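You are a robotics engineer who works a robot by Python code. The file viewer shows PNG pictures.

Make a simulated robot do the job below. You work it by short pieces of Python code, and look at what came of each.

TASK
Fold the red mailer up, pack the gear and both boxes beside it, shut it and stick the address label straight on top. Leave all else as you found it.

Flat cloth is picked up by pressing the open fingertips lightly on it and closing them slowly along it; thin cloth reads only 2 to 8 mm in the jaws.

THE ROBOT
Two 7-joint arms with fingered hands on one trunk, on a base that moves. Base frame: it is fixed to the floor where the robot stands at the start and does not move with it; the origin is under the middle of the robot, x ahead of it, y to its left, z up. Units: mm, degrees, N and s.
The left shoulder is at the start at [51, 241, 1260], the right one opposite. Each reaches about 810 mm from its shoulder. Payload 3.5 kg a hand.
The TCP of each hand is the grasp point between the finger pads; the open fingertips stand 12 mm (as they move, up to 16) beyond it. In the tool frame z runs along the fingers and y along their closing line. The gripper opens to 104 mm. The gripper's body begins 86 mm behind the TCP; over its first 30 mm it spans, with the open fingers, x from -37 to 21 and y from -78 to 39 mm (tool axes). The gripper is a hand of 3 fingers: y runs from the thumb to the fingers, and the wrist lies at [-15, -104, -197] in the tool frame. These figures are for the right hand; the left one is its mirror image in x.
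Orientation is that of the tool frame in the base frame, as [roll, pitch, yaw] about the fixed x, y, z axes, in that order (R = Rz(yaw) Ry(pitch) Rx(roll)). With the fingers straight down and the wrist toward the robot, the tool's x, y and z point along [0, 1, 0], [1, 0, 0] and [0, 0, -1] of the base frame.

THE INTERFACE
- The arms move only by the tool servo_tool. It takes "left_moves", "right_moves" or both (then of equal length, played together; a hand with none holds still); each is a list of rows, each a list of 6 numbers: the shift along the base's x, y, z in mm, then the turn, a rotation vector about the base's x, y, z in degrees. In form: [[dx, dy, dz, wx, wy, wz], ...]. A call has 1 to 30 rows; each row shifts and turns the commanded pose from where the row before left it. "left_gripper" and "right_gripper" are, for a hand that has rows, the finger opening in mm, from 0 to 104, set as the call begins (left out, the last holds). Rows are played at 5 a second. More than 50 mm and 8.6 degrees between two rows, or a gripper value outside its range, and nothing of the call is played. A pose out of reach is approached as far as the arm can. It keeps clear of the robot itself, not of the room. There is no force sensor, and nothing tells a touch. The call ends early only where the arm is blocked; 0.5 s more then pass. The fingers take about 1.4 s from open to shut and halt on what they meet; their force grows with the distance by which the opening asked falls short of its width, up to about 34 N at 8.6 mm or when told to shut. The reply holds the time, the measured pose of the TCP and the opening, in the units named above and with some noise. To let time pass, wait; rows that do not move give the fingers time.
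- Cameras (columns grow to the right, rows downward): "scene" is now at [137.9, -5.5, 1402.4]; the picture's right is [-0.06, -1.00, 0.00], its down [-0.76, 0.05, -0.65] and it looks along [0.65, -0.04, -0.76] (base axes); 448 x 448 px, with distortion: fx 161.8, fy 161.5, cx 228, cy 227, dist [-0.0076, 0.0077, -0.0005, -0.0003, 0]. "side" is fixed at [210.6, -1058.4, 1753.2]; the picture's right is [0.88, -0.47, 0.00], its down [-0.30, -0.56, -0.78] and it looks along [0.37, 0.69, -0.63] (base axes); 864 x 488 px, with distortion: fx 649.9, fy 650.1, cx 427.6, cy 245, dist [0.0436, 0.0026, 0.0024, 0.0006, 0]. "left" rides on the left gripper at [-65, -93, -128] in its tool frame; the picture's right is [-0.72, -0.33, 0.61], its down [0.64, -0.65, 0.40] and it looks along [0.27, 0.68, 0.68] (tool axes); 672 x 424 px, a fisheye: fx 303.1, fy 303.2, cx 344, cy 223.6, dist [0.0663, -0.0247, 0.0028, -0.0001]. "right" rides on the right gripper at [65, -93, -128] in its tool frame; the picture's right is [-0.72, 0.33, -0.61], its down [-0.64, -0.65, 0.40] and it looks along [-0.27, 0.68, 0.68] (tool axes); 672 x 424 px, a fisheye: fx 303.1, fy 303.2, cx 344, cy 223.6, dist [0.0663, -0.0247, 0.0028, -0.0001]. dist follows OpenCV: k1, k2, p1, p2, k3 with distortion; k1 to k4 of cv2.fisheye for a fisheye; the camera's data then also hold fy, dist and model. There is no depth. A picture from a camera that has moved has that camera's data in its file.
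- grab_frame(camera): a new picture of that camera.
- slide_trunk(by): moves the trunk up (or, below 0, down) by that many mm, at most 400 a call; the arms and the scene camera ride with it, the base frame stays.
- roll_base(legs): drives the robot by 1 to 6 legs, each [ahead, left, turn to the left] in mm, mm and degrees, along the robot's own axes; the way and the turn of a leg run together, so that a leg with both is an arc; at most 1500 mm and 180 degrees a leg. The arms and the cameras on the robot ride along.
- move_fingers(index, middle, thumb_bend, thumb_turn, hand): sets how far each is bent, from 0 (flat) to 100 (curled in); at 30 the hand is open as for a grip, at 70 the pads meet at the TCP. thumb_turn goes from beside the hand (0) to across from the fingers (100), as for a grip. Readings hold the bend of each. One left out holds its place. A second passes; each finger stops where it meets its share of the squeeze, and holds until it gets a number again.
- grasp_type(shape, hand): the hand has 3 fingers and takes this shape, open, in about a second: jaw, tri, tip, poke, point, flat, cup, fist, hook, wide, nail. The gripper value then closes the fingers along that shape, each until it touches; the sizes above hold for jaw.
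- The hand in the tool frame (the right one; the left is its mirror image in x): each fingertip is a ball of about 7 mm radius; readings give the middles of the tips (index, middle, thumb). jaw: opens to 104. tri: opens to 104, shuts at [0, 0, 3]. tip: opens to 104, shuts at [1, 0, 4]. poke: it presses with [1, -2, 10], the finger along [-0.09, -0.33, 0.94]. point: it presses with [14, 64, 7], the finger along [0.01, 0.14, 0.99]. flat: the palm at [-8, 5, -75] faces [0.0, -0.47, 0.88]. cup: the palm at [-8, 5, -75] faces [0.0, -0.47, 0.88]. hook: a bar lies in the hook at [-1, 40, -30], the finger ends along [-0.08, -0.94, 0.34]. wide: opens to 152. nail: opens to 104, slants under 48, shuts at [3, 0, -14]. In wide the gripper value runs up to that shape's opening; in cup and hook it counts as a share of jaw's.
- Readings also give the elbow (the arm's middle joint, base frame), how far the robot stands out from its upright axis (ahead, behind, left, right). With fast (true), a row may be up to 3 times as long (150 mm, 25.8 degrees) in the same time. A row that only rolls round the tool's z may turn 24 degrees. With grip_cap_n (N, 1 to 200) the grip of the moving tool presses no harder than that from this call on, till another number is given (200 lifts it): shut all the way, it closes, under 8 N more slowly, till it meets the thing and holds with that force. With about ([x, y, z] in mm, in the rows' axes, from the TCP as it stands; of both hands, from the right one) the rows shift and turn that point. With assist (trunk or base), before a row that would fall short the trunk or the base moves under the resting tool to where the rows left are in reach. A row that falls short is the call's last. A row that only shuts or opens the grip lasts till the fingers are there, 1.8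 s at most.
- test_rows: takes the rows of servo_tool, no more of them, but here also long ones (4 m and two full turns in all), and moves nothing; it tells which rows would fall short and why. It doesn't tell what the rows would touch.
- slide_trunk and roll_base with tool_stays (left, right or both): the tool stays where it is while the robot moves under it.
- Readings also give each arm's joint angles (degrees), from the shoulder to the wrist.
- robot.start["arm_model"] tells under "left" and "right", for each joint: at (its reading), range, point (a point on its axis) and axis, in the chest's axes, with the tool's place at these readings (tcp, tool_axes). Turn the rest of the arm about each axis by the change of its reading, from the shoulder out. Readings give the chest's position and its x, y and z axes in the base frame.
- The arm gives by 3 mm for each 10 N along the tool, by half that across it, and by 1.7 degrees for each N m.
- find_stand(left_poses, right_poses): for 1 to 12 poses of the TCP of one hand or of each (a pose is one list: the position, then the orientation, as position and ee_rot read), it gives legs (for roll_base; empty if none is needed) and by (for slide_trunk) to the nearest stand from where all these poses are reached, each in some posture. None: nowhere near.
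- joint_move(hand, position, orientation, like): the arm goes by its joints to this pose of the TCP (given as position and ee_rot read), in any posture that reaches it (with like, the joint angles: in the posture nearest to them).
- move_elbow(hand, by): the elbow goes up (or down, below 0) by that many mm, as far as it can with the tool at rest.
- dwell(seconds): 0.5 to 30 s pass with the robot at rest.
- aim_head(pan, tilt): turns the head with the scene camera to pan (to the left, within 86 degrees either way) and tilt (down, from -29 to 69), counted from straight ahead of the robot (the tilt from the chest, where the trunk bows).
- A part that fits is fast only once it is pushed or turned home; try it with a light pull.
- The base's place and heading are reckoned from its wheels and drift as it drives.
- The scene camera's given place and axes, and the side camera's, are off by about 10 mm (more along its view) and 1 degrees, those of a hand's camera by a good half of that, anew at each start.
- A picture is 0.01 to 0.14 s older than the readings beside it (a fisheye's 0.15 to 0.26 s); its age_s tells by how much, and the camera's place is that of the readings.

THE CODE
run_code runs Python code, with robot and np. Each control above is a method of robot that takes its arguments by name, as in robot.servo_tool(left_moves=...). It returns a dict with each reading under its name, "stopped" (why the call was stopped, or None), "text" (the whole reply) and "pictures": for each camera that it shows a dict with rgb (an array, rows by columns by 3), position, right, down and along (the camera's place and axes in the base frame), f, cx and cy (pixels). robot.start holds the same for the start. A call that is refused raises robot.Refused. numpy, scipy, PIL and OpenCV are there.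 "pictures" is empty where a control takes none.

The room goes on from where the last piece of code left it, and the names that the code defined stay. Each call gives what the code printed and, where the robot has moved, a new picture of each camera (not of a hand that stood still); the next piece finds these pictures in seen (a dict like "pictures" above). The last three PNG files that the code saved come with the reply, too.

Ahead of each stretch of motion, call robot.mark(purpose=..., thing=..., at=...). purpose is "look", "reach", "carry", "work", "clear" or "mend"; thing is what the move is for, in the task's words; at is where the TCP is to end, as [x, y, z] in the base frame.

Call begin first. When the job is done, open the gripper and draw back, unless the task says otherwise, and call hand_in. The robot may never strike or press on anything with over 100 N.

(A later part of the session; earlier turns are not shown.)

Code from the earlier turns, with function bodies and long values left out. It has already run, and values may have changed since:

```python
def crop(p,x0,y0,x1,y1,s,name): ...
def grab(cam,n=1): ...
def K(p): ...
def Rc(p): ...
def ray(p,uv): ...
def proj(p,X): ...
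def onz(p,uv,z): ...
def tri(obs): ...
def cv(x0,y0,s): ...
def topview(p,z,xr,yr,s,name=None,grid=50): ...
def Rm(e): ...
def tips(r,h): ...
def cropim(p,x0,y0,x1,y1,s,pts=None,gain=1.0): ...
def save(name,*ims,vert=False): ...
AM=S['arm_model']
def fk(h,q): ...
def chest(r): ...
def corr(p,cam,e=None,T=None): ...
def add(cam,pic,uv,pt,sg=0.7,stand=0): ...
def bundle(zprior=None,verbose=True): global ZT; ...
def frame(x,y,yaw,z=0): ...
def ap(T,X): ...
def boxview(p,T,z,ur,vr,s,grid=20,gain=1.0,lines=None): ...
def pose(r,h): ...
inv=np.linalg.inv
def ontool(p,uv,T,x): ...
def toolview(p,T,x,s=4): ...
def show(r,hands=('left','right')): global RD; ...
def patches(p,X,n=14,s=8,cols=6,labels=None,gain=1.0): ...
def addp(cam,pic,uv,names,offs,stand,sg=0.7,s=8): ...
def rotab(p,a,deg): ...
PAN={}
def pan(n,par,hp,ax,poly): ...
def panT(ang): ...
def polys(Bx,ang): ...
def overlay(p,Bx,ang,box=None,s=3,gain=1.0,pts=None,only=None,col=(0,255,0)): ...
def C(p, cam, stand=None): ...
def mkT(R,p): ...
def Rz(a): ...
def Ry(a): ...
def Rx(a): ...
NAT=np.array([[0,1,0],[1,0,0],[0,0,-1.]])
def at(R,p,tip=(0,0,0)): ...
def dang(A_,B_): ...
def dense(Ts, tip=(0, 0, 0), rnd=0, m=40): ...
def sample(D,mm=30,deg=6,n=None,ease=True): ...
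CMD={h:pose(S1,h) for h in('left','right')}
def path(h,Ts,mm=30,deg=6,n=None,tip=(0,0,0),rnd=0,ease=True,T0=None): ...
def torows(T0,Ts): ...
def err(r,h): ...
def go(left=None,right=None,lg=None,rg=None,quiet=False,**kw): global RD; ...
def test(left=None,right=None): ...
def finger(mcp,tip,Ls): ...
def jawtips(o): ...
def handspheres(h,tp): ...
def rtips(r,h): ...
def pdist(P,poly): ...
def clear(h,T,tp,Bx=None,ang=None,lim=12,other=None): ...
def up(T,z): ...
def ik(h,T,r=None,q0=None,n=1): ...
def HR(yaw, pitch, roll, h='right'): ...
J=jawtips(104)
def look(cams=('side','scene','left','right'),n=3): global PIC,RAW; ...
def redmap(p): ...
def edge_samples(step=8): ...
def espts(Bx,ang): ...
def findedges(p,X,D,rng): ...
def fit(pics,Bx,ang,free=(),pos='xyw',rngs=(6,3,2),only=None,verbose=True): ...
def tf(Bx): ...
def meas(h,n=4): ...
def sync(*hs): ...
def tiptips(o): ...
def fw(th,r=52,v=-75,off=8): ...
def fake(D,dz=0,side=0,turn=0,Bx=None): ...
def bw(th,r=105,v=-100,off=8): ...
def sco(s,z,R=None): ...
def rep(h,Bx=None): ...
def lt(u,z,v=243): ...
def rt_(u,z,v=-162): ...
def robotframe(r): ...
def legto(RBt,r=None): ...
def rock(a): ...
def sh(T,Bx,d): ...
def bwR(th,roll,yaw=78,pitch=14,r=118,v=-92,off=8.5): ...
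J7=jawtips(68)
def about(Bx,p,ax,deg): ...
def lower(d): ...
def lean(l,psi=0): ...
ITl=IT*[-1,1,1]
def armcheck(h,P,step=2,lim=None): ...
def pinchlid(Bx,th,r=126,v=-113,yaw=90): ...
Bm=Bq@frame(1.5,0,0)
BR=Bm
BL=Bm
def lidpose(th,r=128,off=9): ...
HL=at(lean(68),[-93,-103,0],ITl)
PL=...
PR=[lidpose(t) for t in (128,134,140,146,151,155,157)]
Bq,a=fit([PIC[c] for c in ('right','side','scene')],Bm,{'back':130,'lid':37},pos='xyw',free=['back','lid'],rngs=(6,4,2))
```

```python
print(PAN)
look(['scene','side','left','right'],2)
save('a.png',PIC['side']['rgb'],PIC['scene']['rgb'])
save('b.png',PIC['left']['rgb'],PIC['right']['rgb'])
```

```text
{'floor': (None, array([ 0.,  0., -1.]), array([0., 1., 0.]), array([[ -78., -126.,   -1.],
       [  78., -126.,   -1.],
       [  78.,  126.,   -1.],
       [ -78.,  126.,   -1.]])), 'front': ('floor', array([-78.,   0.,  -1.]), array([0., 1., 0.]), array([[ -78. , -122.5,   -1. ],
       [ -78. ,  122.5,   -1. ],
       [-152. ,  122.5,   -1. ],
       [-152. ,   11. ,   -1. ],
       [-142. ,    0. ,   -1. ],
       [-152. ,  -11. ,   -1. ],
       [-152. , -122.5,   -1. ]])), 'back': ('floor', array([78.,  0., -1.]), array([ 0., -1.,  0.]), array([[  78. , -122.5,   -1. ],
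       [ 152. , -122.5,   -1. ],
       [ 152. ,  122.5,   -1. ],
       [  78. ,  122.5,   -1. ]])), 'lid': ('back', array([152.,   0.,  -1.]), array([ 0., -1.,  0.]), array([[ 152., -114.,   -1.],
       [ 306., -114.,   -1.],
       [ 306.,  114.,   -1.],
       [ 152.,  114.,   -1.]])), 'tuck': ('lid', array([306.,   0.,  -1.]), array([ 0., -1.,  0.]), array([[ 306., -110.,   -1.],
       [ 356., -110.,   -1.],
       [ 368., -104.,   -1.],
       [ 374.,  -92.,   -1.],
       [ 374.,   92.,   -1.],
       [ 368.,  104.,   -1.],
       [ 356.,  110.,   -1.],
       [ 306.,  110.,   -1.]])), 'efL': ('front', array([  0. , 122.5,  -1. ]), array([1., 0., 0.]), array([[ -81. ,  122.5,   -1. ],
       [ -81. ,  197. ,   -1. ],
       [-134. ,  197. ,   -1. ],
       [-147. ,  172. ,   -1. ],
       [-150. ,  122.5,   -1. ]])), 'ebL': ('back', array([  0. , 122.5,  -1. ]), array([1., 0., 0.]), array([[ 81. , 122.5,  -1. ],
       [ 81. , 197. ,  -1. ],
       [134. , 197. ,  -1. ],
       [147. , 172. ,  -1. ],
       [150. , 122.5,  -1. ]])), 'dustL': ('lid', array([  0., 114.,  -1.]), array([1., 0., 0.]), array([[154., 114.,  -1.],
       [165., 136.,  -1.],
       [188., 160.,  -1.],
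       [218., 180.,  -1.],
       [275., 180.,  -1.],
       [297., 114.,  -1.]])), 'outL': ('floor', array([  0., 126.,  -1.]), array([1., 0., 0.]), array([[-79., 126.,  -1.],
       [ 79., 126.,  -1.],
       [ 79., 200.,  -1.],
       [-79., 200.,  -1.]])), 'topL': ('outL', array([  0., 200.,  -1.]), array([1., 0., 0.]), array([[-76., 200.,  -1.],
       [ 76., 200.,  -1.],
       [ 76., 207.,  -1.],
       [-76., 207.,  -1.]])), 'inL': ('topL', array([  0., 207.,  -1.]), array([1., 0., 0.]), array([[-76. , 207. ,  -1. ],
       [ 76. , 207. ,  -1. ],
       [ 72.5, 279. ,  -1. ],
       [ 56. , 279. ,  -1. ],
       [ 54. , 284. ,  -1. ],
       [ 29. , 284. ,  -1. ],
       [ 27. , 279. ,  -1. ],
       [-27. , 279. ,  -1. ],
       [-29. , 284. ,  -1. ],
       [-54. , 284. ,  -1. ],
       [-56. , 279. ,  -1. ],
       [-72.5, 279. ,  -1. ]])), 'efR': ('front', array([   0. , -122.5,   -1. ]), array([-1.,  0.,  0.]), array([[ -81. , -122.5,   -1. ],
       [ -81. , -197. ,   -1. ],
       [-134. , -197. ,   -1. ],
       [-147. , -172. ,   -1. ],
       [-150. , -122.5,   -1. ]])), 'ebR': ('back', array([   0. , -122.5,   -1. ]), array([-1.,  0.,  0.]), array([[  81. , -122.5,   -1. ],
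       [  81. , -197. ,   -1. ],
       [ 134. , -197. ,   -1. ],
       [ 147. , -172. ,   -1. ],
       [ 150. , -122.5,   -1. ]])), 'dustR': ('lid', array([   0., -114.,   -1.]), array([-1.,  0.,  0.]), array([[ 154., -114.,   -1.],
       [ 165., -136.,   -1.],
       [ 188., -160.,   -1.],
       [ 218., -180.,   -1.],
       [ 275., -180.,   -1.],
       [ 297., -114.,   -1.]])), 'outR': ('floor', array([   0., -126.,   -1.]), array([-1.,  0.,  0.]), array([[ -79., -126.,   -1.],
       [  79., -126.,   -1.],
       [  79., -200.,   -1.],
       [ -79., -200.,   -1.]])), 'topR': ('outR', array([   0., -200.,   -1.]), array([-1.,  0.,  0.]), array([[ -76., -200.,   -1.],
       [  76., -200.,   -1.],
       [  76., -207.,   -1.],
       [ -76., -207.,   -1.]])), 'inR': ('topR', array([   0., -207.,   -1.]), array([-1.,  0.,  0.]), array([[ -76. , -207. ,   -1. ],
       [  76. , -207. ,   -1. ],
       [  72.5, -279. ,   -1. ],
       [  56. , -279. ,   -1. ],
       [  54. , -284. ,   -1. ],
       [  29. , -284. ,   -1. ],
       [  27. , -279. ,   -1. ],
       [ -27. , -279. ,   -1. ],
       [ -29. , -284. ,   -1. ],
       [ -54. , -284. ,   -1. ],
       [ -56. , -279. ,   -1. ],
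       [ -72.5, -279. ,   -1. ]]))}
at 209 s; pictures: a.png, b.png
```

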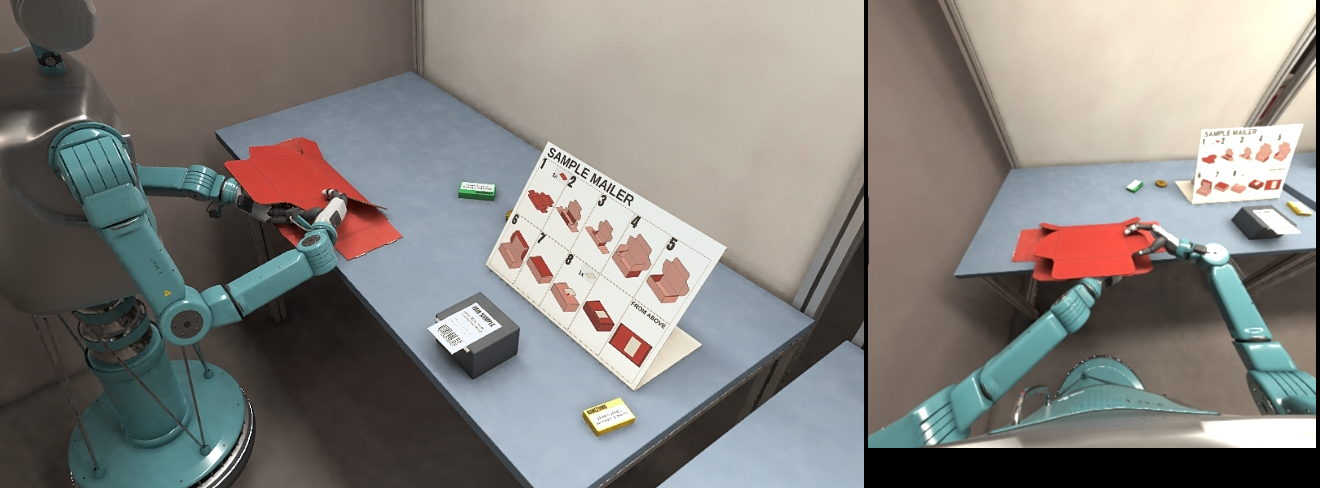

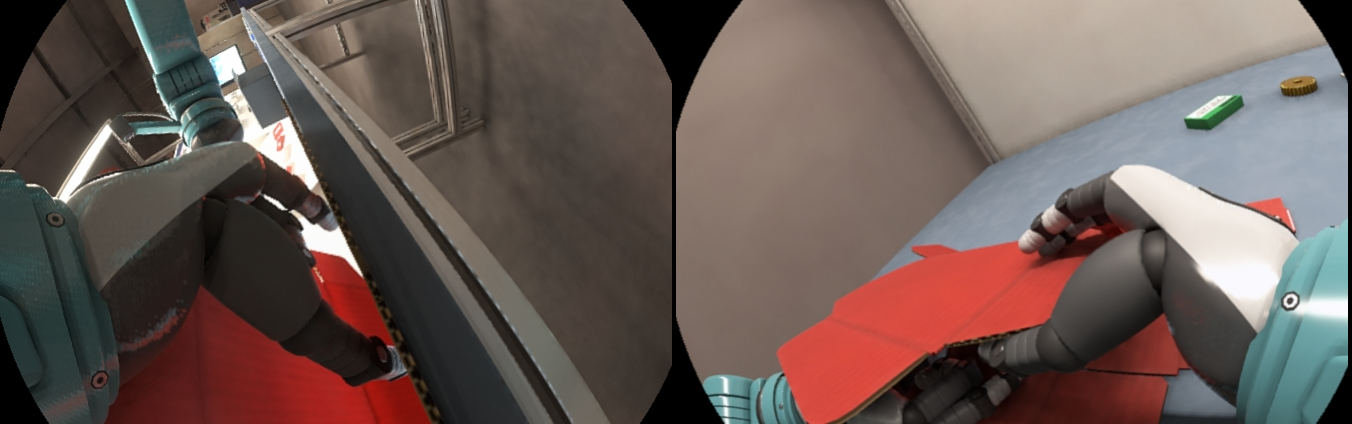

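```python
P=path('right',[lidpose(t) for t in (150,140,130,120,110,100,90,80,70,66)],mm=30,deg=6,tip=J7[1])
print(len(P))
robot.mark(purpose='clear',thing='back wall of the red mailer',at=[float(x) for x in P[-1][:3,3]])
r=go(right=P)
look(n=3)
save('a.png',cropim(PIC['side'],180,20,440,280,3),cropim(PIC['scene'],110,140,340,310,3.5))
save('b.png',PIC['left']['rgb'],PIC['right']['rgb'])
```

```text
9
t 211.9 stopped None base [48.6, 226.5, 5.5] chest [108.6, 236.4, 1172.7]
  right [726.2, 185.4, 942.3] [-89.7, -64.2, 8.4] open 70.9 jaw bend [44.0, 44.0, 42.0, 99.0] q [51.6, 12.2, -8.1, 54.2, 84.1, -63.1, 36.4] elb [377.0, -38.2, 974.2]
  err left [-1.6  0.7  3. ] [ 0.1  0.  -0.2]
  err right [ 1.4 -2.4 -1.2] [ 0.2 -0.2  0.1]
at 220 s; pictures: scene, right, side, a.png, b.png
```

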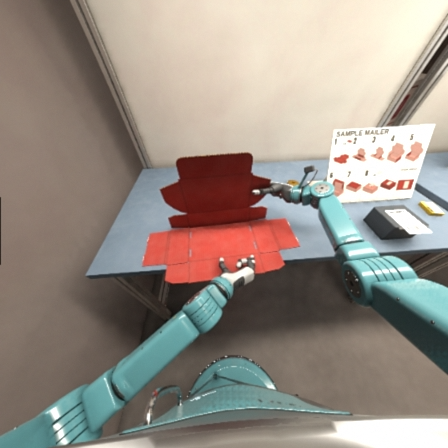

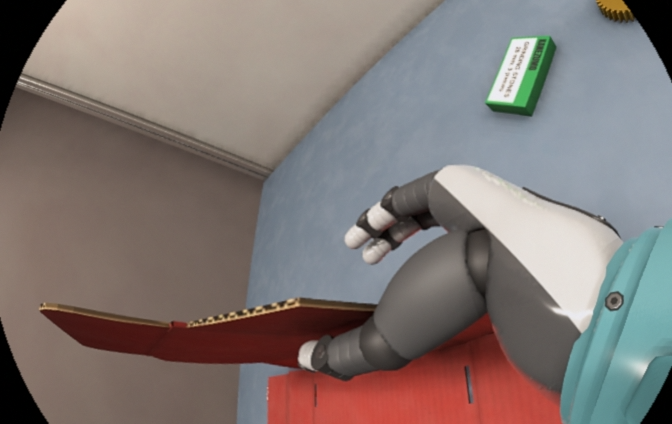

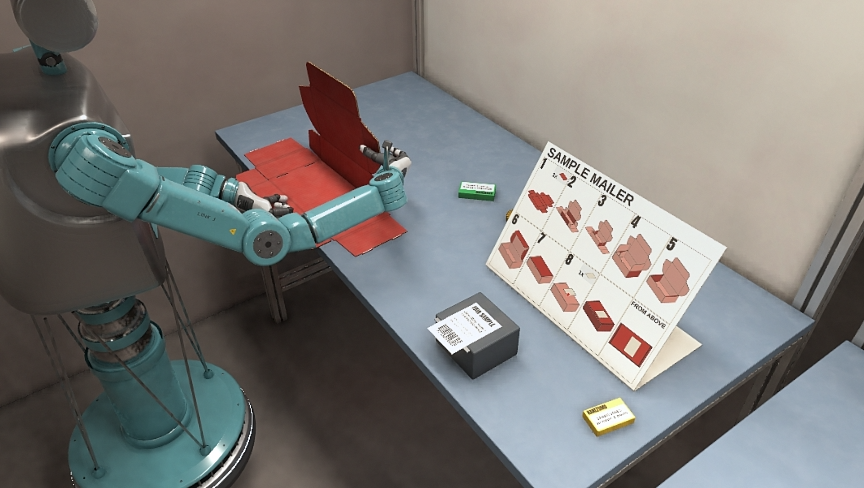

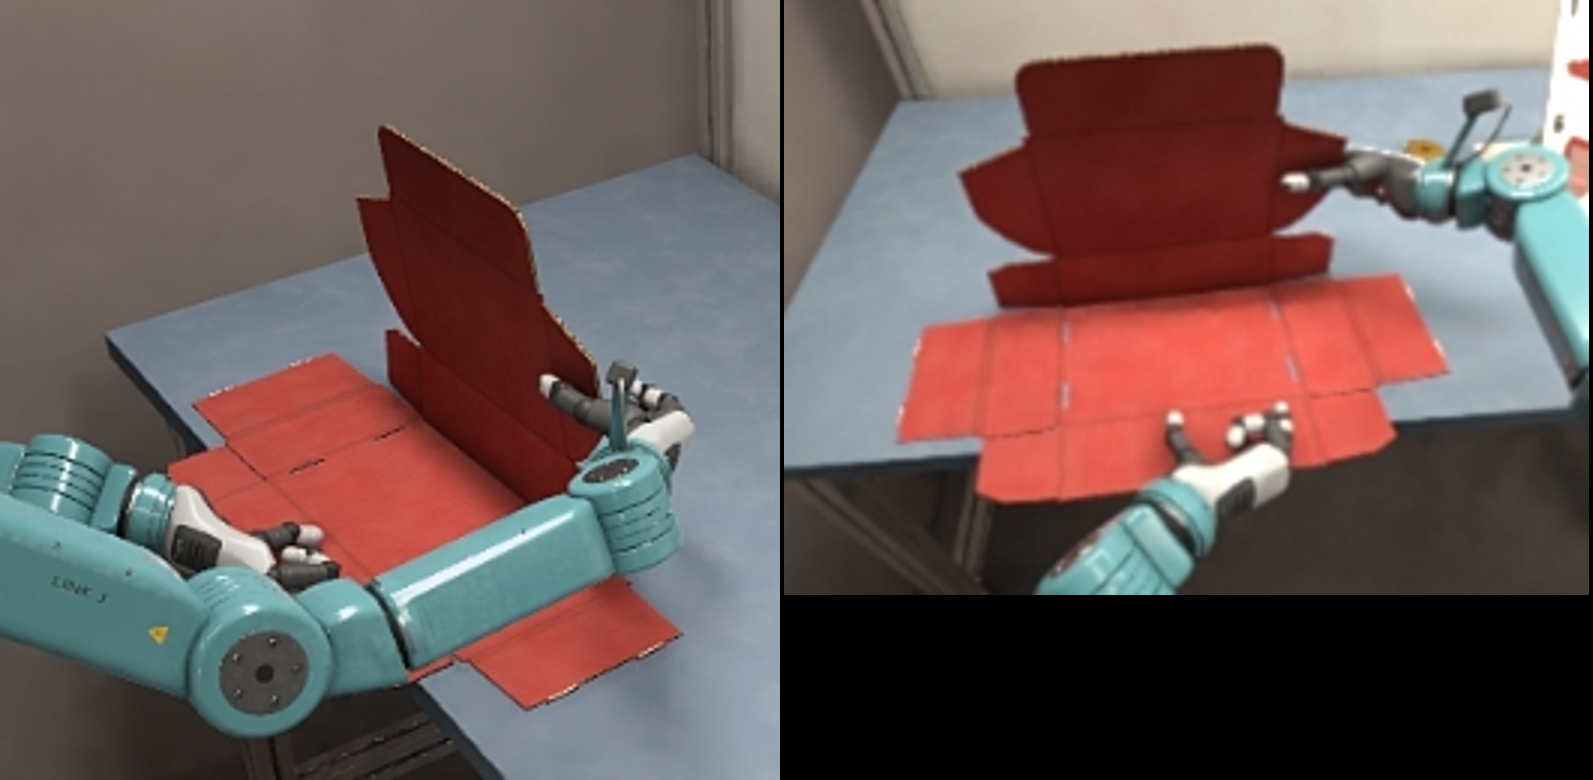

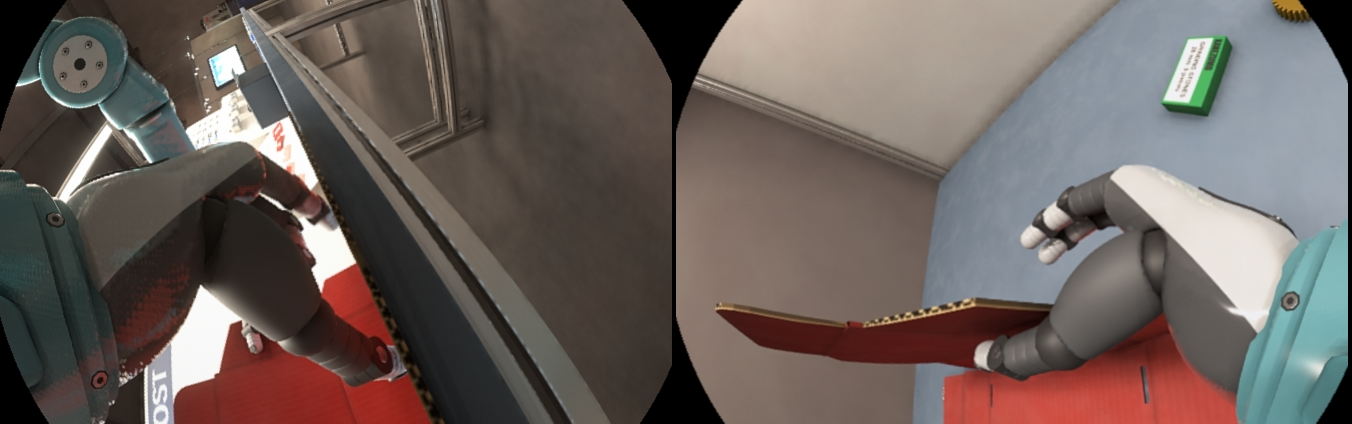

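```python
ang={'back':80,'lid':12,'dustR':-8}
pics=[PIC['side'],PIC['scene'],PIC['right']]
B1,a1=fit(pics,Bq,ang,free=['back','lid'],rngs=(10,6,3))
B1,a1=fit(pics,B1,a1,free=['back','lid','dustR','ebL','ebR','tuck','dustL'],rngs=(4,3,2))
print(tf(B1))
save('a.png',overlay(PIC['side'],B1,a1,s=4),overlay(PIC['scene'],B1,a1,s=4.5))
save('b.png',overlay(PIC['right'],B1,a1,box=(0,200,672,424),s=2))
rep('right',B1)
```

```text
fit {'x': np.float64(-10.3), 'y': np.float64(13.2), 'w': np.float64(1.7), 'back': np.float64(-15.3), 'lid': np.float64(19.7)} sd [0.4 0.5 0.1 0.5 0.5] n [259, 227, 115] med 1.41 {'back': np.float64(64.7), 'lid': np.float64(31.7), 'dustR': -8}
fit {'x': np.float64(-0.9), 'y': np.float64(-5.9), 'w': np.float64(-0.2), 'back': np.float64(-0.6), 'lid': np.float64(-0.7), 'dustR': np.float64(11.9), 'ebL': np.float64(-6.0), 'ebR': np.float64(-6.6), 'tuck': np.float64(3.1), 'dustL': np.float64(17.4)} sd [0.4 0.7 0.2 0.6 0.7 2.2 1.2 5.2 1.2 1.5] n [209, 206, 98] med 0.71 {'back': np.float64(64.2), 'lid': np.float64(31.0), 'dustR': np.float64(3.9), 'ebL': np.float64(-6.0), 'ebR': np.float64(-6.6), 'tuck': np.float64(3.1), 'dustL': np.float64(17.4)}
(array([623.3, 224.9, 803.2]), array([0.  , 0.  , 0.85]))
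  right tips tool [[6.5, 41.5, 4.5], [-10.8, 40.8, 4.4], [0.4, -42.1, 3.5]] box [[157.9, -123.3, 126.9], [149.8, -123.5, 111.6], [80.0, -125.7, 157.8]]
at 220 s; pictures: a.png, b.png
```

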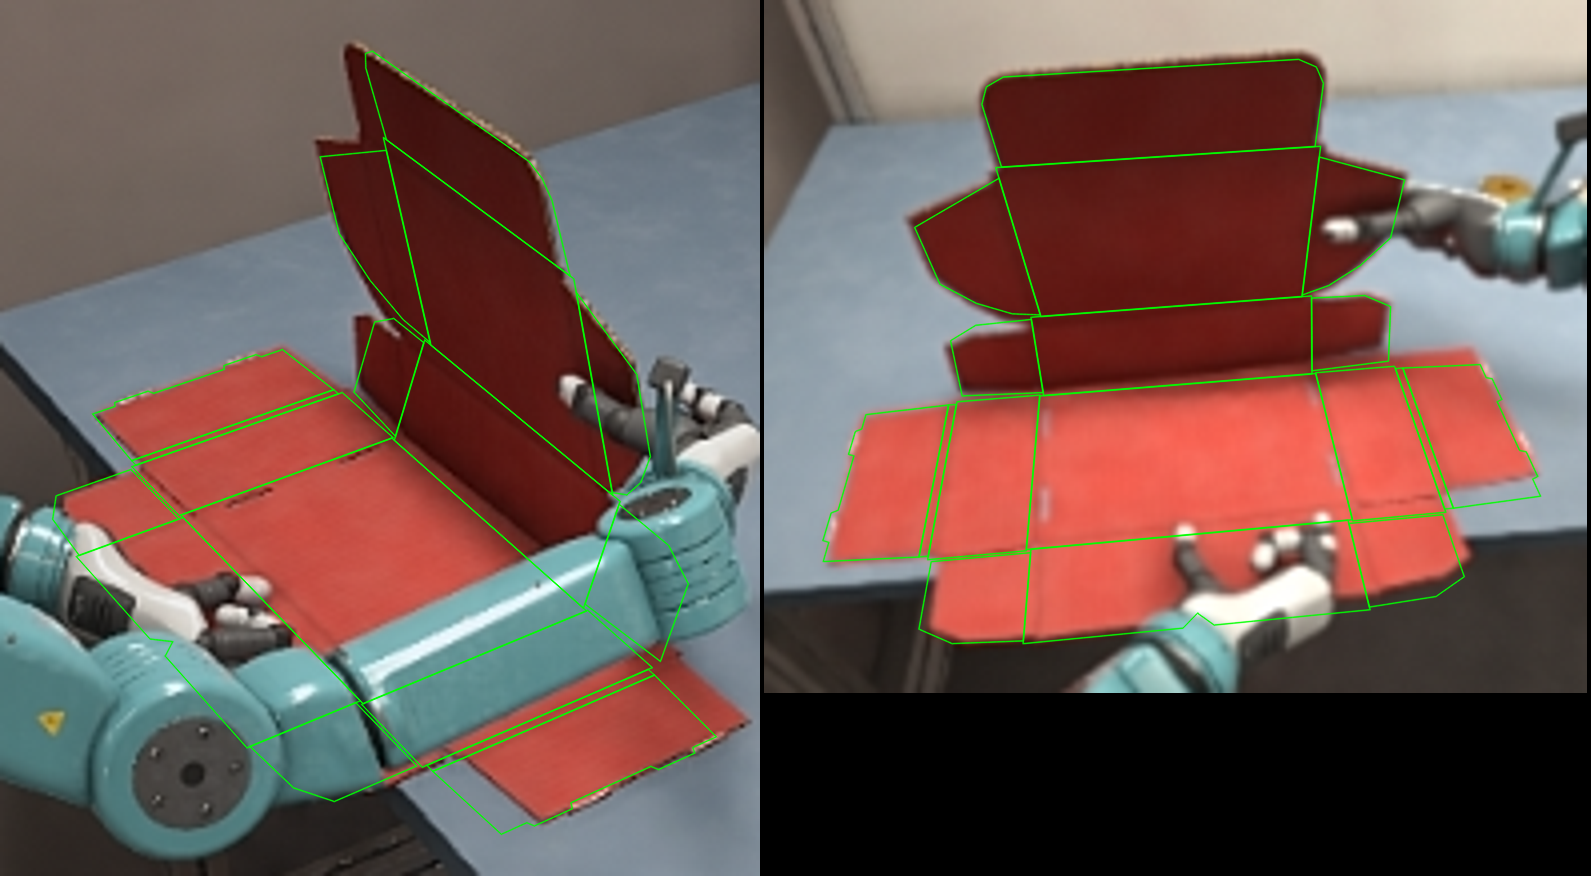

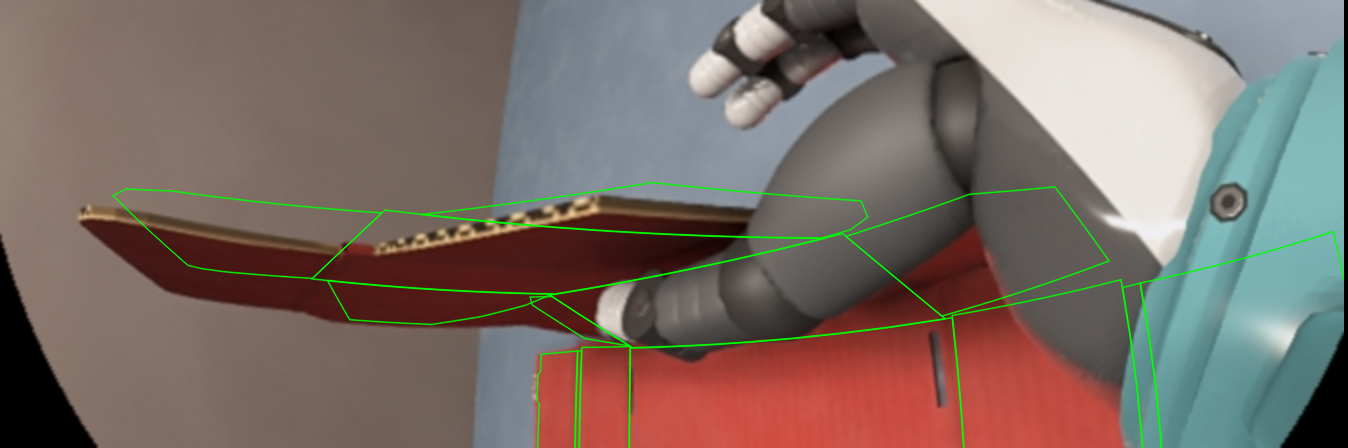

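```python
flat=['floor','front','efL','efR','outL','outR','inL','inR','topL','topR']
ang={'back':85,'lid':10,'dustR':-8}
B1,a1=fit([PIC['side'],PIC['scene']],Bq@frame(2,0,2.5),ang,rngs=(8,6,3,2),only=flat)
print(tf(B1))
for b0,l0 in((80,15),(88,6),(95,0)):
    B2,a2=fit(pics,B1,{'back':b0,'lid':l0,'dustR':-8},free=['back','lid'],pos='',rngs=(8,5,3))
B2,a2=fit(pics,B1,a2,free=['back','lid','dustR','ebL','ebR','tuck','dustL'],pos='',rngs=(4,3,2))
save('a.png',overlay(PIC['side'],B1,a2,s=4),overlay(PIC['scene'],B1,a2,s=4.5))
save('b.png',overlay(PIC['right'],B1,a2,box=(0,200,672,424),s=2))
rep('right',B1);rep('left',B1)
```

```text
fit {'x': np.float64(-1.7), 'y': np.float64(22.1), 'w': np.float64(1.2)} sd [0.7 0.8 0.2] n [155, 63] med 0.78 {'back': 85, 'lid': 10, 'dustR': -8}
(array([633.8, 239.5, 803.2]), array([0.  , 0.  , 3.05]))
fit {'back': np.float64(5.5), 'lid': np.float64(-5.3)} sd [0.3 0.4] n [247, 174, 167] med 1.1 {'back': np.float64(85.5), 'lid': np.float64(9.7), 'dustR': -8}
fit {'back': np.float64(-2.3), 'lid': np.float64(3.5)} sd [0.3 0.4] n [244, 173, 174] med 1.11 {'back': np.float64(85.7), 'lid': np.float64(9.5), 'dustR': -8}
fit {'back': np.float64(-9.2), 'lid': np.float64(9.4)} sd [0.3 0.4] n [245, 173, 178] med 1.11 {'back': np.float64(85.8), 'lid': np.float64(9.4), 'dustR': -8}
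fit {'back': np.float64(0.7), 'lid': np.float64(0.1), 'dustR': np.float64(-4.1), 'ebL': np.float64(-7.7), 'ebR': np.float64(-0.5), 'tuck': np.float64(-3.2), 'dustL': np.float64(-2.8)} sd [0.4 0.8 1.5 0.5 1.  0.9 0.6] n [231, 135, 190] med 0.84 {'back': np.float64(86.5), 'lid': np.float64(9.5), 'dustR': np.float64(-12.1), 'ebL': np.float64(-7.7), 'ebR': np.float64(-0.5), 'tuck': np.float64(-3.2), 'dustL': np.float64(-2.8)}
  right tips tool [[6.5, 41.5, 4.5], [-10.8, 40.8, 4.4], [0.4, -42.1, 3.5]] box [[141.8, -143.3, 126.9], [133.7, -143.2, 111.6], [63.9, -142.8, 157.8]]
  left tips tool [[0.4, 48.7, 5.4], [9.4, -4.7, -47.4], [-1.2, -56.0, 0.6]] box [[-95.7, -109.5, 5.8], [-138.3, -53.8, 34.0], [-95.1, -4.7, 6.3]]
at 220 s; pictures: a.png, b.png
```

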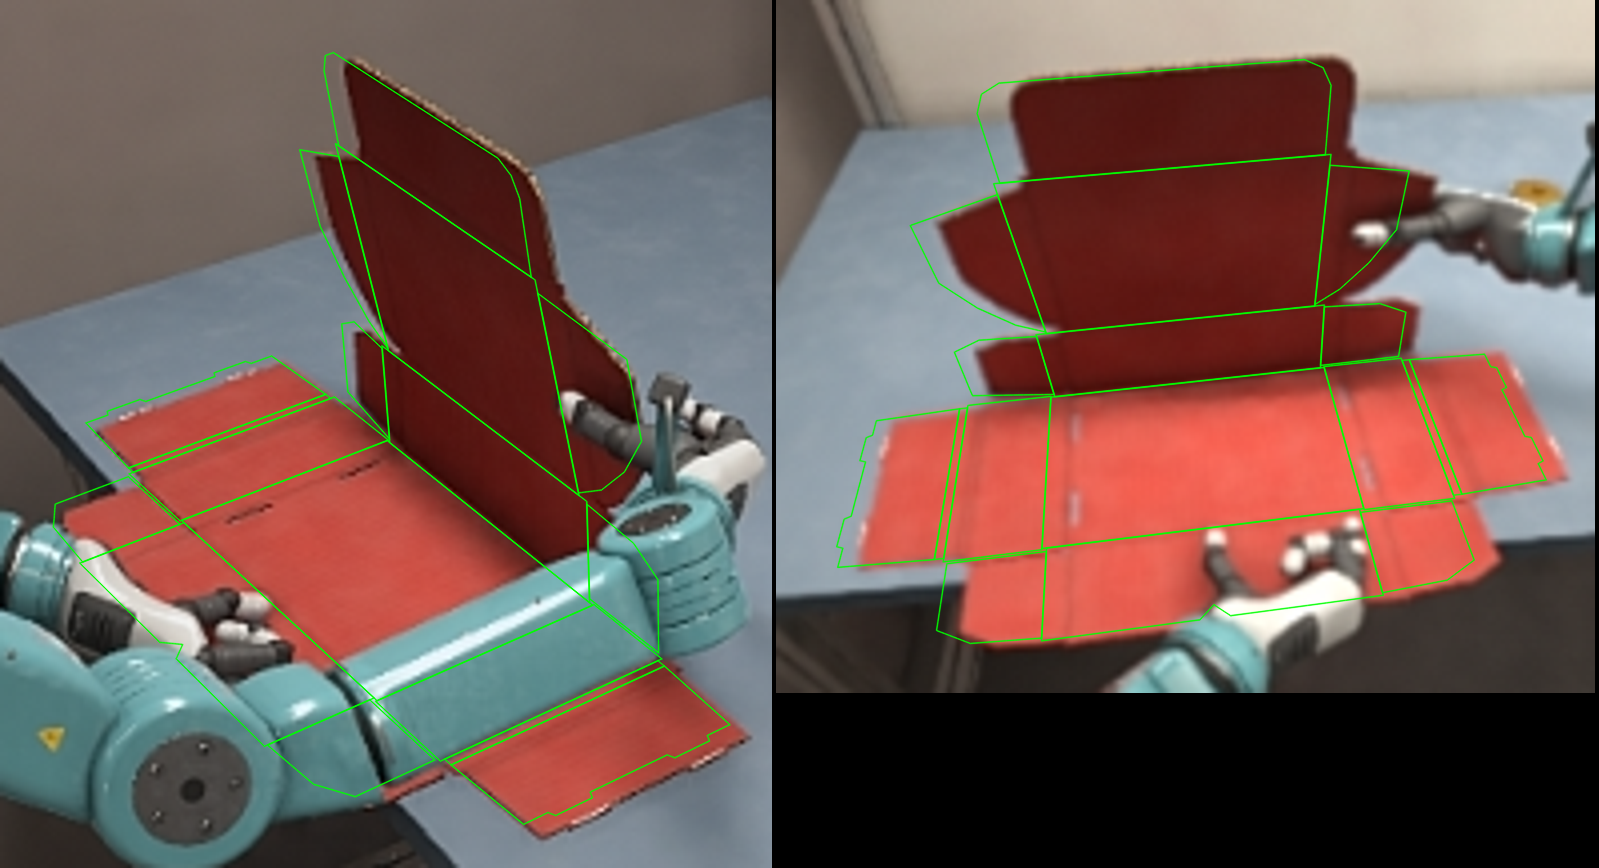

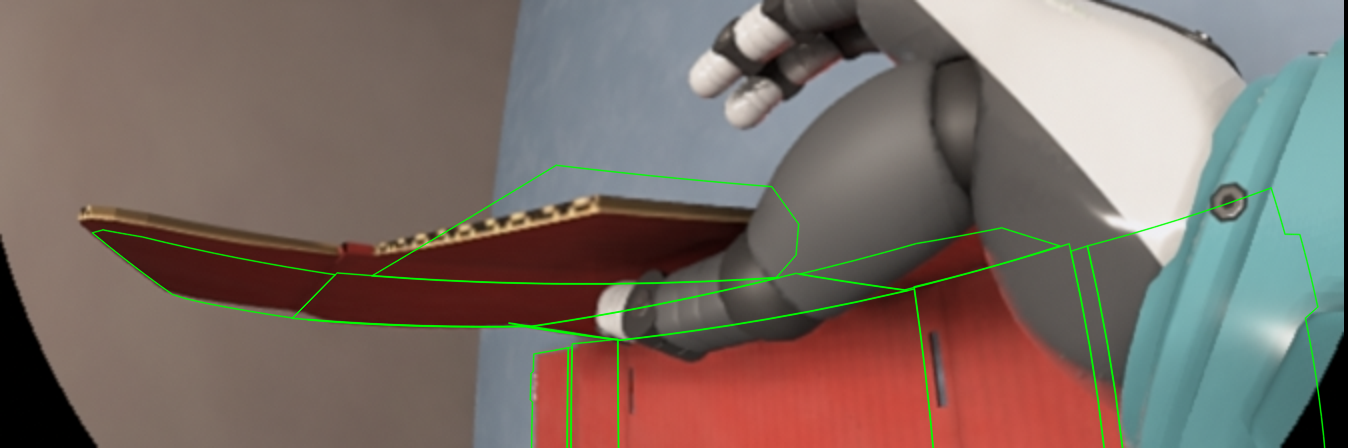

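```python
B1=B1@frame(0,-20,0)
B1,a2=fit(pics,B1,{'back':86,'lid':9.5},free=['back','lid'],rngs=(3,2,2))
B1,a2=fit(pics,B1,a2,free=['back','lid','dustR','ebL','ebR','tuck','dustL'],rngs=(3,2,2))
print(tf(B1))
save('a.png',overlay(PIC['side'],B1,a2,s=4),overlay(PIC['scene'],B1,a2,s=4.5))
save('b.png',overlay(PIC['right'],B1,a2,box=(0,200,672,424),s=2))
rep('right',B1);rep('left',B1)
```

```text
fit {'x': np.float64(-1.1), 'y': np.float64(2.0), 'w': np.float64(0.0), 'back': np.float64(-0.8), 'lid': np.float64(0.4)} sd [0.5 0.6 0.1 0.5 0.6] n [196, 209, 136] med 0.66 {'back': np.float64(85.2), 'lid': np.float64(9.9)}
fit {'x': np.float64(-0.7), 'y': np.float64(0.2), 'w': np.float64(-0.1), 'back': np.float64(1.2), 'lid': np.float64(-1.9), 'dustR': np.float64(-3.1), 'ebL': np.float64(-7.2), 'ebR': np.float64(-1.9), 'tuck': np.float64(0.7), 'dustL': np.float64(-2.7)} sd [0.5 0.6 0.1 0.5 0.7 0.9 0.6 2.4 0.8 0.9] n [199, 209, 149] med 0.61 {'back': np.float64(86.4), 'lid': np.float64(8.0), 'dustR': np.float64(-3.1), 'ebL': np.float64(-7.2), 'ebR': np.float64(-1.9), 'tuck': np.float64(0.7), 'dustL': np.float64(-2.7)}
(array([633. , 221.7, 803.2]), array([0.  , 0.  , 2.94]))
  right tips tool [[6.5, 41.5, 4.5], [-10.8, 40.8, 4.4], [0.4, -42.1, 3.5]] box [[143.9, -125.3, 126.9], [135.7, -125.2, 111.6], [65.9, -124.9, 157.8]]
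  left tips tool [[0.4, 48.7, 5.4], [9.4, -4.7, -47.4], [-1.2, -56.0, 0.6]] box [[-93.7, -92.0, 5.8], [-136.5, -36.4, 34.0], [-93.4, 12.8, 6.3]]
at 220 s; pictures: a.png, b.png
```

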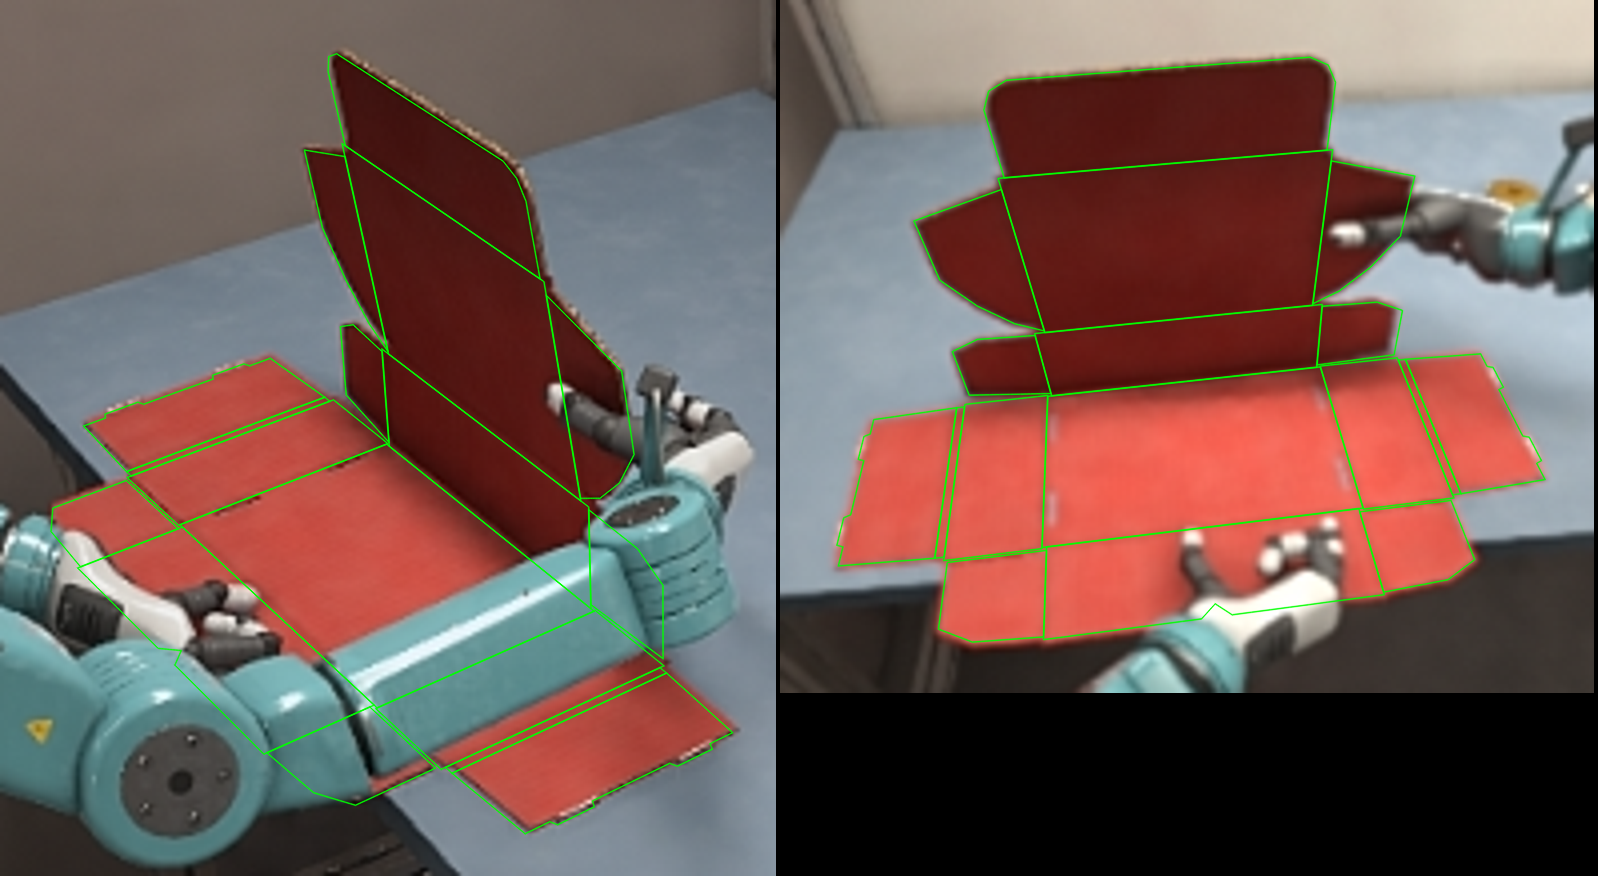

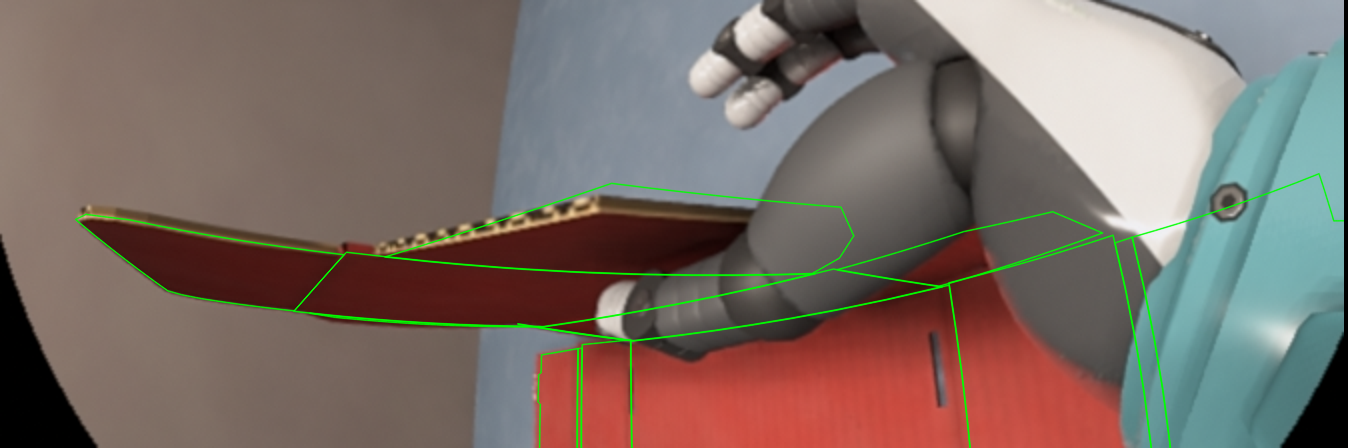

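```python
Bc=B1.copy(); A={'back':86.5,'lid':8,'ebL':-5,'ebR':-2,'dustR':0}
def ori(h,l,tau=0,psi=0):
    s=1 if h=='right' else -1
    return Rz(s*psi)@Ry(-l)@Rx(s*tau)@Rz(s*90)@NAT
def mir(tp,h): return np.array(tp,float)*([1,1,1] if h=='right' else [-1,1,1])
def hold(h,Bx,u,v,z,l=20,tp=None):
    tp=mir(J,h) if tp is None else tp
    best=min(np.arange(-5,5,.05),key=lambda t: abs((ori(h,l,t)@(tp[0]-tp[2]))[2]+0.3))
    return Bx@at(ori(h,l,best),(u,v,z),tp[0])
Th=hold('right',Bc,25,12,2.0)
print(ap(inv(Bc)@Th,J).round(1))
T0=CMD['right']
W1=sh(T0,Bc,(-6,-80,5))
W2=Bc@at(HR(85,35,80),(-10,-165,135))
W3=Bc@at(ori('right',22,25,-12),(5,-75,85))
PR=path('right',[W1,W2,W3,up(Th,25),Th],mm=32,deg=7.5,rnd=18)
print(len(PR)); test(right=PR); armcheck('right',PR)
for T in PR: print(ap(inv(Bc),T[:3,3]).round(),clear('right',T,J,Bc,A,lim=10,other=(CMD['left'],mir(tiptips(104),'left'))))
def fw(th,r=60,v=0,off=8.5):
    t=np.radians(th); return np.array([-78-r*np.cos(t)-off*np.sin(t),v,-1+r*np.sin(t)-off*np.cos(t)])
def fwpose(th,r=60,v=-55,l=None):
    l=np.interp(th,[0,90,150],[80,72,62]) if l is None else l
    return Bc@at(lean(l),fw(th,r,v),ITl)
LT=mir(tiptips(104),'left')
for th in (0,20,45,70,90,120,147):
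    print(th,ap(inv(Bc)@fwpose(th),LT).round().tolist(),clear('left',fwpose(th),LT,Bc,{**A,'front':th},lim=10,other=(Th,J)),clear('right',Th,J,Bc,{**A,'front':th},lim=15))
```

```text
[[  25.    12.     2. ]
 [  41.2   13.     7.2]
 [  31.3 -105.5    2.3]]
26
right every row is in reach
right fingertips at the last pose, as now bent (base frame): [[629.0, 292.0, 803.0], [645.0, 295.0, 809.0], [650.0, 211.0, 804.0]]
right elbow l -153.0 -68.0 elbow z min 926.0 f there 271.0 wrist l -176.0 65.0 z min 977.0 ik err 0.0 q [ 53.  12. -41.  71.  62. -67. -71.]
[ 101. -145.  141.] {'dustR': (5, 'thumb2')}
[  99. -177.  143.] {}
[  90. -203.  145.] {}
[  74. -198.  143.] {}
[  58. -191.  142.] {}
[  42. -185.  140.] {}
[  26. -179.  138.] {'dustR': (-2, 'index3')}
[  10. -173.  137.] {'dustR': (1, 'middle3')}
[  -5. -166.  135.] {}
[  -9. -159.  132.] {}
[  -8. -152.  128.] {}
[  -7. -145.  124.] {}
[  -6. -138.  120.] {}
[  -4. -131.  116.] {}
[  -3. -124.  112.] {}
[  -2. -117.  108.] {}
[  -1. -110.  105.] {}
[   0. -103.  101.] {}
[  1. -96.  97.] {}
[  3. -89.  93.] {}
[  4. -82.  89.] {}
[  7. -74.  82.] {}
[ 14. -65.  65.] {}
[ 22. -55.  47.] {}
[ 30. -47.  22.] {'floor': (10, 'thumb3')}
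[ 30. -47.   6.] {'table': (-4, 'thumb3'), 'floor': (-6, 'thumb3')}
0 [[-138.0, -55.0, -10.0], [-184.0, 6.0, 9.0], [-138.0, 62.0, -8.0]] {'front': (-5, 'thumb3')} {'table': (-4, 'thumb3'), 'floor': (-6, 'thumb3'), 'outR': (12, 'thumb3')}
20 [[-137.0, -55.0, 11.0], [-183.0, 6.0, 31.0], [-138.0, 62.0, 13.0]] {'front': (-2, 'index3')} {'table': (-4, 'thumb3'), 'floor': (-6, 'thumb3'), 'outR': (12, 'thumb3')}
45 [[-126.0, -55.0, 35.0], [-171.0, 6.0, 57.0], [-127.0, 62.0, 37.0]] {'front': (-1, 'index3')} {'table': (-4, 'thumb3'), 'floor': (-6, 'thumb3'), 'outR': (12, 'thumb3')}
70 [[-106.0, -55.0, 52.0], [-151.0, 6.0, 76.0], [-107.0, 62.0, 54.0]] {'front': (-1, 'index3')} {'table': (-4, 'thumb3'), 'floor': (-6, 'thumb3'), 'outR': (12, 'thumb3')}
90 [[-86.0, -55.0, 59.0], [-130.0, 6.0, 84.0], [-87.0, 62.0, 60.0]] {'front': (0, 'index3')} {'table': (-4, 'thumb3'), 'floor': (-6, 'thumb3'), 'outR': (12, 'thumb3')}
120 [[-55.0, -55.0, 55.0], [-96.0, 6.0, 83.0], [-56.0, 62.0, 56.0]] {'front': (0, 'thumb3')} {'table': (-4, 'thumb3'), 'floor': (-6, 'thumb3'), 'outR': (12, 'thumb3')}
147 [[-32.0, -55.0, 39.0], [-71.0, 6.0, 70.0], [-32.0, 62.0, 40.0]] {'front': (1, 'thumb3')} {'table': (-4, 'thumb3'), 'floor': (-6, 'thumb3'), 'front': (11, 'index1'), 'outR': (12, 'thumb3')}
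at 223 s; pictures: scene, side
```

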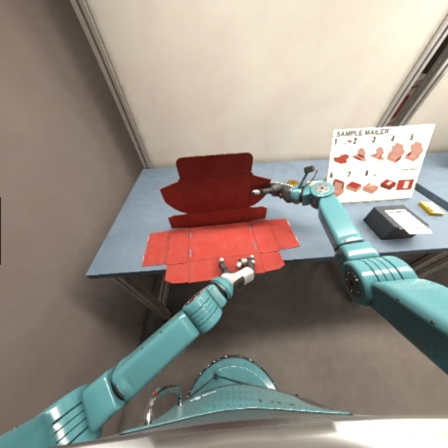

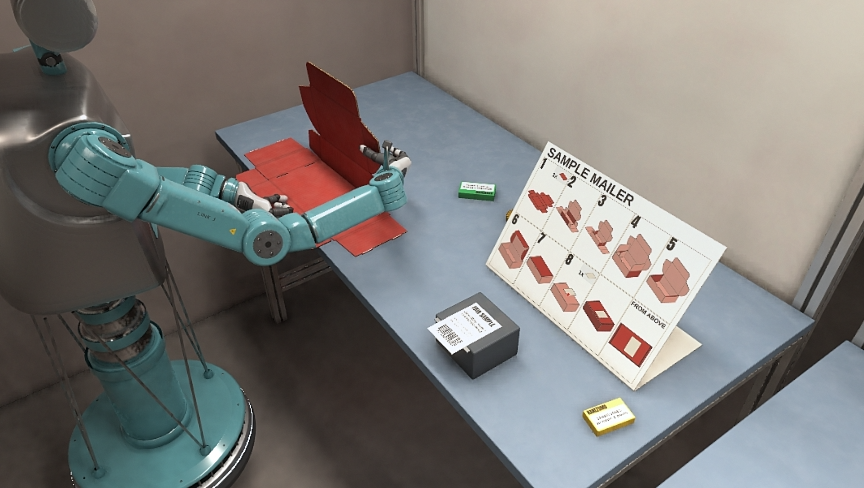

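```python
print(AM['right']['range'])
W1=sh(T0,Bc,(-4,-85,5))
W2=Bc@at(HR(88,22,92),(5,-205,140))
W3=Bc@at(ori('right',24,28,-12),(0,-90,90))
PR=path('right',[W1,W2,W3,up(Th,22),Th],mm=32,deg=7.8,rnd=18)
print(len(PR)); test(right=PR)
def fwpose(th,r=60,v=-68,l=None):
    l=np.interp(th,[0,90,150],[80,72,62]) if l is None else l
    return Bc@at(lean(l),fw(th,r,v),ITl)
L0=CMD['left']
LW=[up(L0,16),Bc@at(lean(74),(-172,-80,16),ITl),Bc@at(lean(80),(-172,-70,-26),ITl),Bc@at(lean(80),(-138,-68,-24),ITl)]
PL=path('left',LW,mm=20,deg=5,tip=ITl,rnd=10)
PL=[L0]*(len(PR)-len(PL)-2)+PL+[PL[-1]]*2
test(left=PL)
for T,U in zip(PR,PL):
    c=clear('right',T,J,Bc,A,lim=10,other=(U,LT)); d=clear('left',U,LT,Bc,A,lim=8)
    if c or d: print(ap(inv(Bc),T[:3,3]).round(),c,ap(inv(Bc)@U,ITl).round(),d)
```

```text
[[-66.0, 170.0], [-23.0, 147.0], [-147.0, 147.0], [2.0, 144.0], [-164.0, 164.0], [-115.0, 115.0], [-172.0, 172.0]]
26
right every row is in reach
right fingertips at the last pose, as now bent (base frame): [[628.0, 292.0, 804.0], [644.0, 295.0, 810.0], [648.0, 211.0, 804.0]]
left every row is in reach
left fingertips at the last pose, as now bent (base frame): [[477.0, 214.0, 780.0], [420.0, 258.0, 799.0], [456.0, 317.0, 781.0]]
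[ 102. -145.  141.] {'dustR': (5, 'thumb2')} [ -95. -102.    2.] {'table': (-2, 'thumb3'), 'floor': (4, 'thumb3'), 'front': (-4, 'thumb3')}
[ 100. -176.  143.] {} [ -95. -102.    2.] {'table': (-2, 'thumb3'), 'floor': (4, 'thumb3'), 'front': (-4, 'thumb3')}
[  95. -206.  145.] {} [ -95. -102.    2.] {'table': (-2, 'thumb3'), 'floor': (4, 'thumb3'), 'front': (-4, 'thumb3')}
[  73. -210.  144.] {} [ -95. -102.    2.] {'table': (-2, 'thumb3'), 'floor': (4, 'thumb3'), 'front': (-4, 'thumb3')}
[  51. -208.  143.] {} [ -95. -102.    2.] {'table': (-2, 'thumb3'), 'floor': (4, 'thumb3'), 'front': (-4, 'thumb3')}
[  29. -207.  141.] {} [ -95. -102.    2.] {'table': (-2, 'thumb3'), 'floor': (4, 'thumb3'), 'front': (-4, 'thumb3')}
[  10. -204.  140.] {} [ -95. -102.    2.] {'table': (-2, 'thumb3'), 'floor': (4, 'thumb3'), 'front': (-4, 'thumb3')}
[   5. -198.  137.] {} [ -95. -102.    2.] {'table': (-2, 'thumb3'), 'floor': (4, 'thumb3'), 'front': (-4, 'thumb3')}
[   4. -190.  134.] {'dustR': (8, 'index3')} [ -95. -102.    2.] {'table': (-2, 'thumb3'), 'floor': (4, 'thumb3'), 'front': (-4, 'thumb3')}
[   4. -182.  130.] {'dustR': (3, 'middle3')} [ -95. -102.    2.] {'table': (-2, 'thumb3'), 'floor': (4, 'thumb3'), 'front': (-4, 'thumb3')}
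[   4. -174.  127.] {'dustR': (1, 'middle2')} [ -95. -102.    2.] {'table': (-2, 'thumb3'), 'floor': (4, 'thumb3'), 'front': (-4, 'thumb3')}
[   3. -167.  123.] {'dustR': (4, 'middle2')} [ -95. -102.    2.] {'table': (-2, 'thumb3'), 'floor': (4, 'thumb3'), 'front': (-4, 'thumb3')}
[   3. -159.  120.] {'dustR': (7, 'middle2')} [ -95. -102.    2.] {'table': (-2, 'thumb3'), 'floor': (4, 'thumb3'), 'front': (-4, 'thumb3')}
[   3. -151.  117.] {} [ -95. -102.    2.] {'table': (-2, 'thumb3'), 'floor': (4, 'thumb3'), 'front': (-4, 'thumb3')}
[   2. -143.  113.] {} [ -96. -101.   13.] {'front': (6, 'thumb3')}
[ 29. -47.  21.] {'floor': (9, 'thumb3')} [-138.  -68.  -24.] {}
[ 30. -47.   6.] {'table': (-4, 'thumb3'), 'floor': (-6, 'thumb3')} [-138.  -68.  -24.] {}
at 225 s; pictures: scene, side
```

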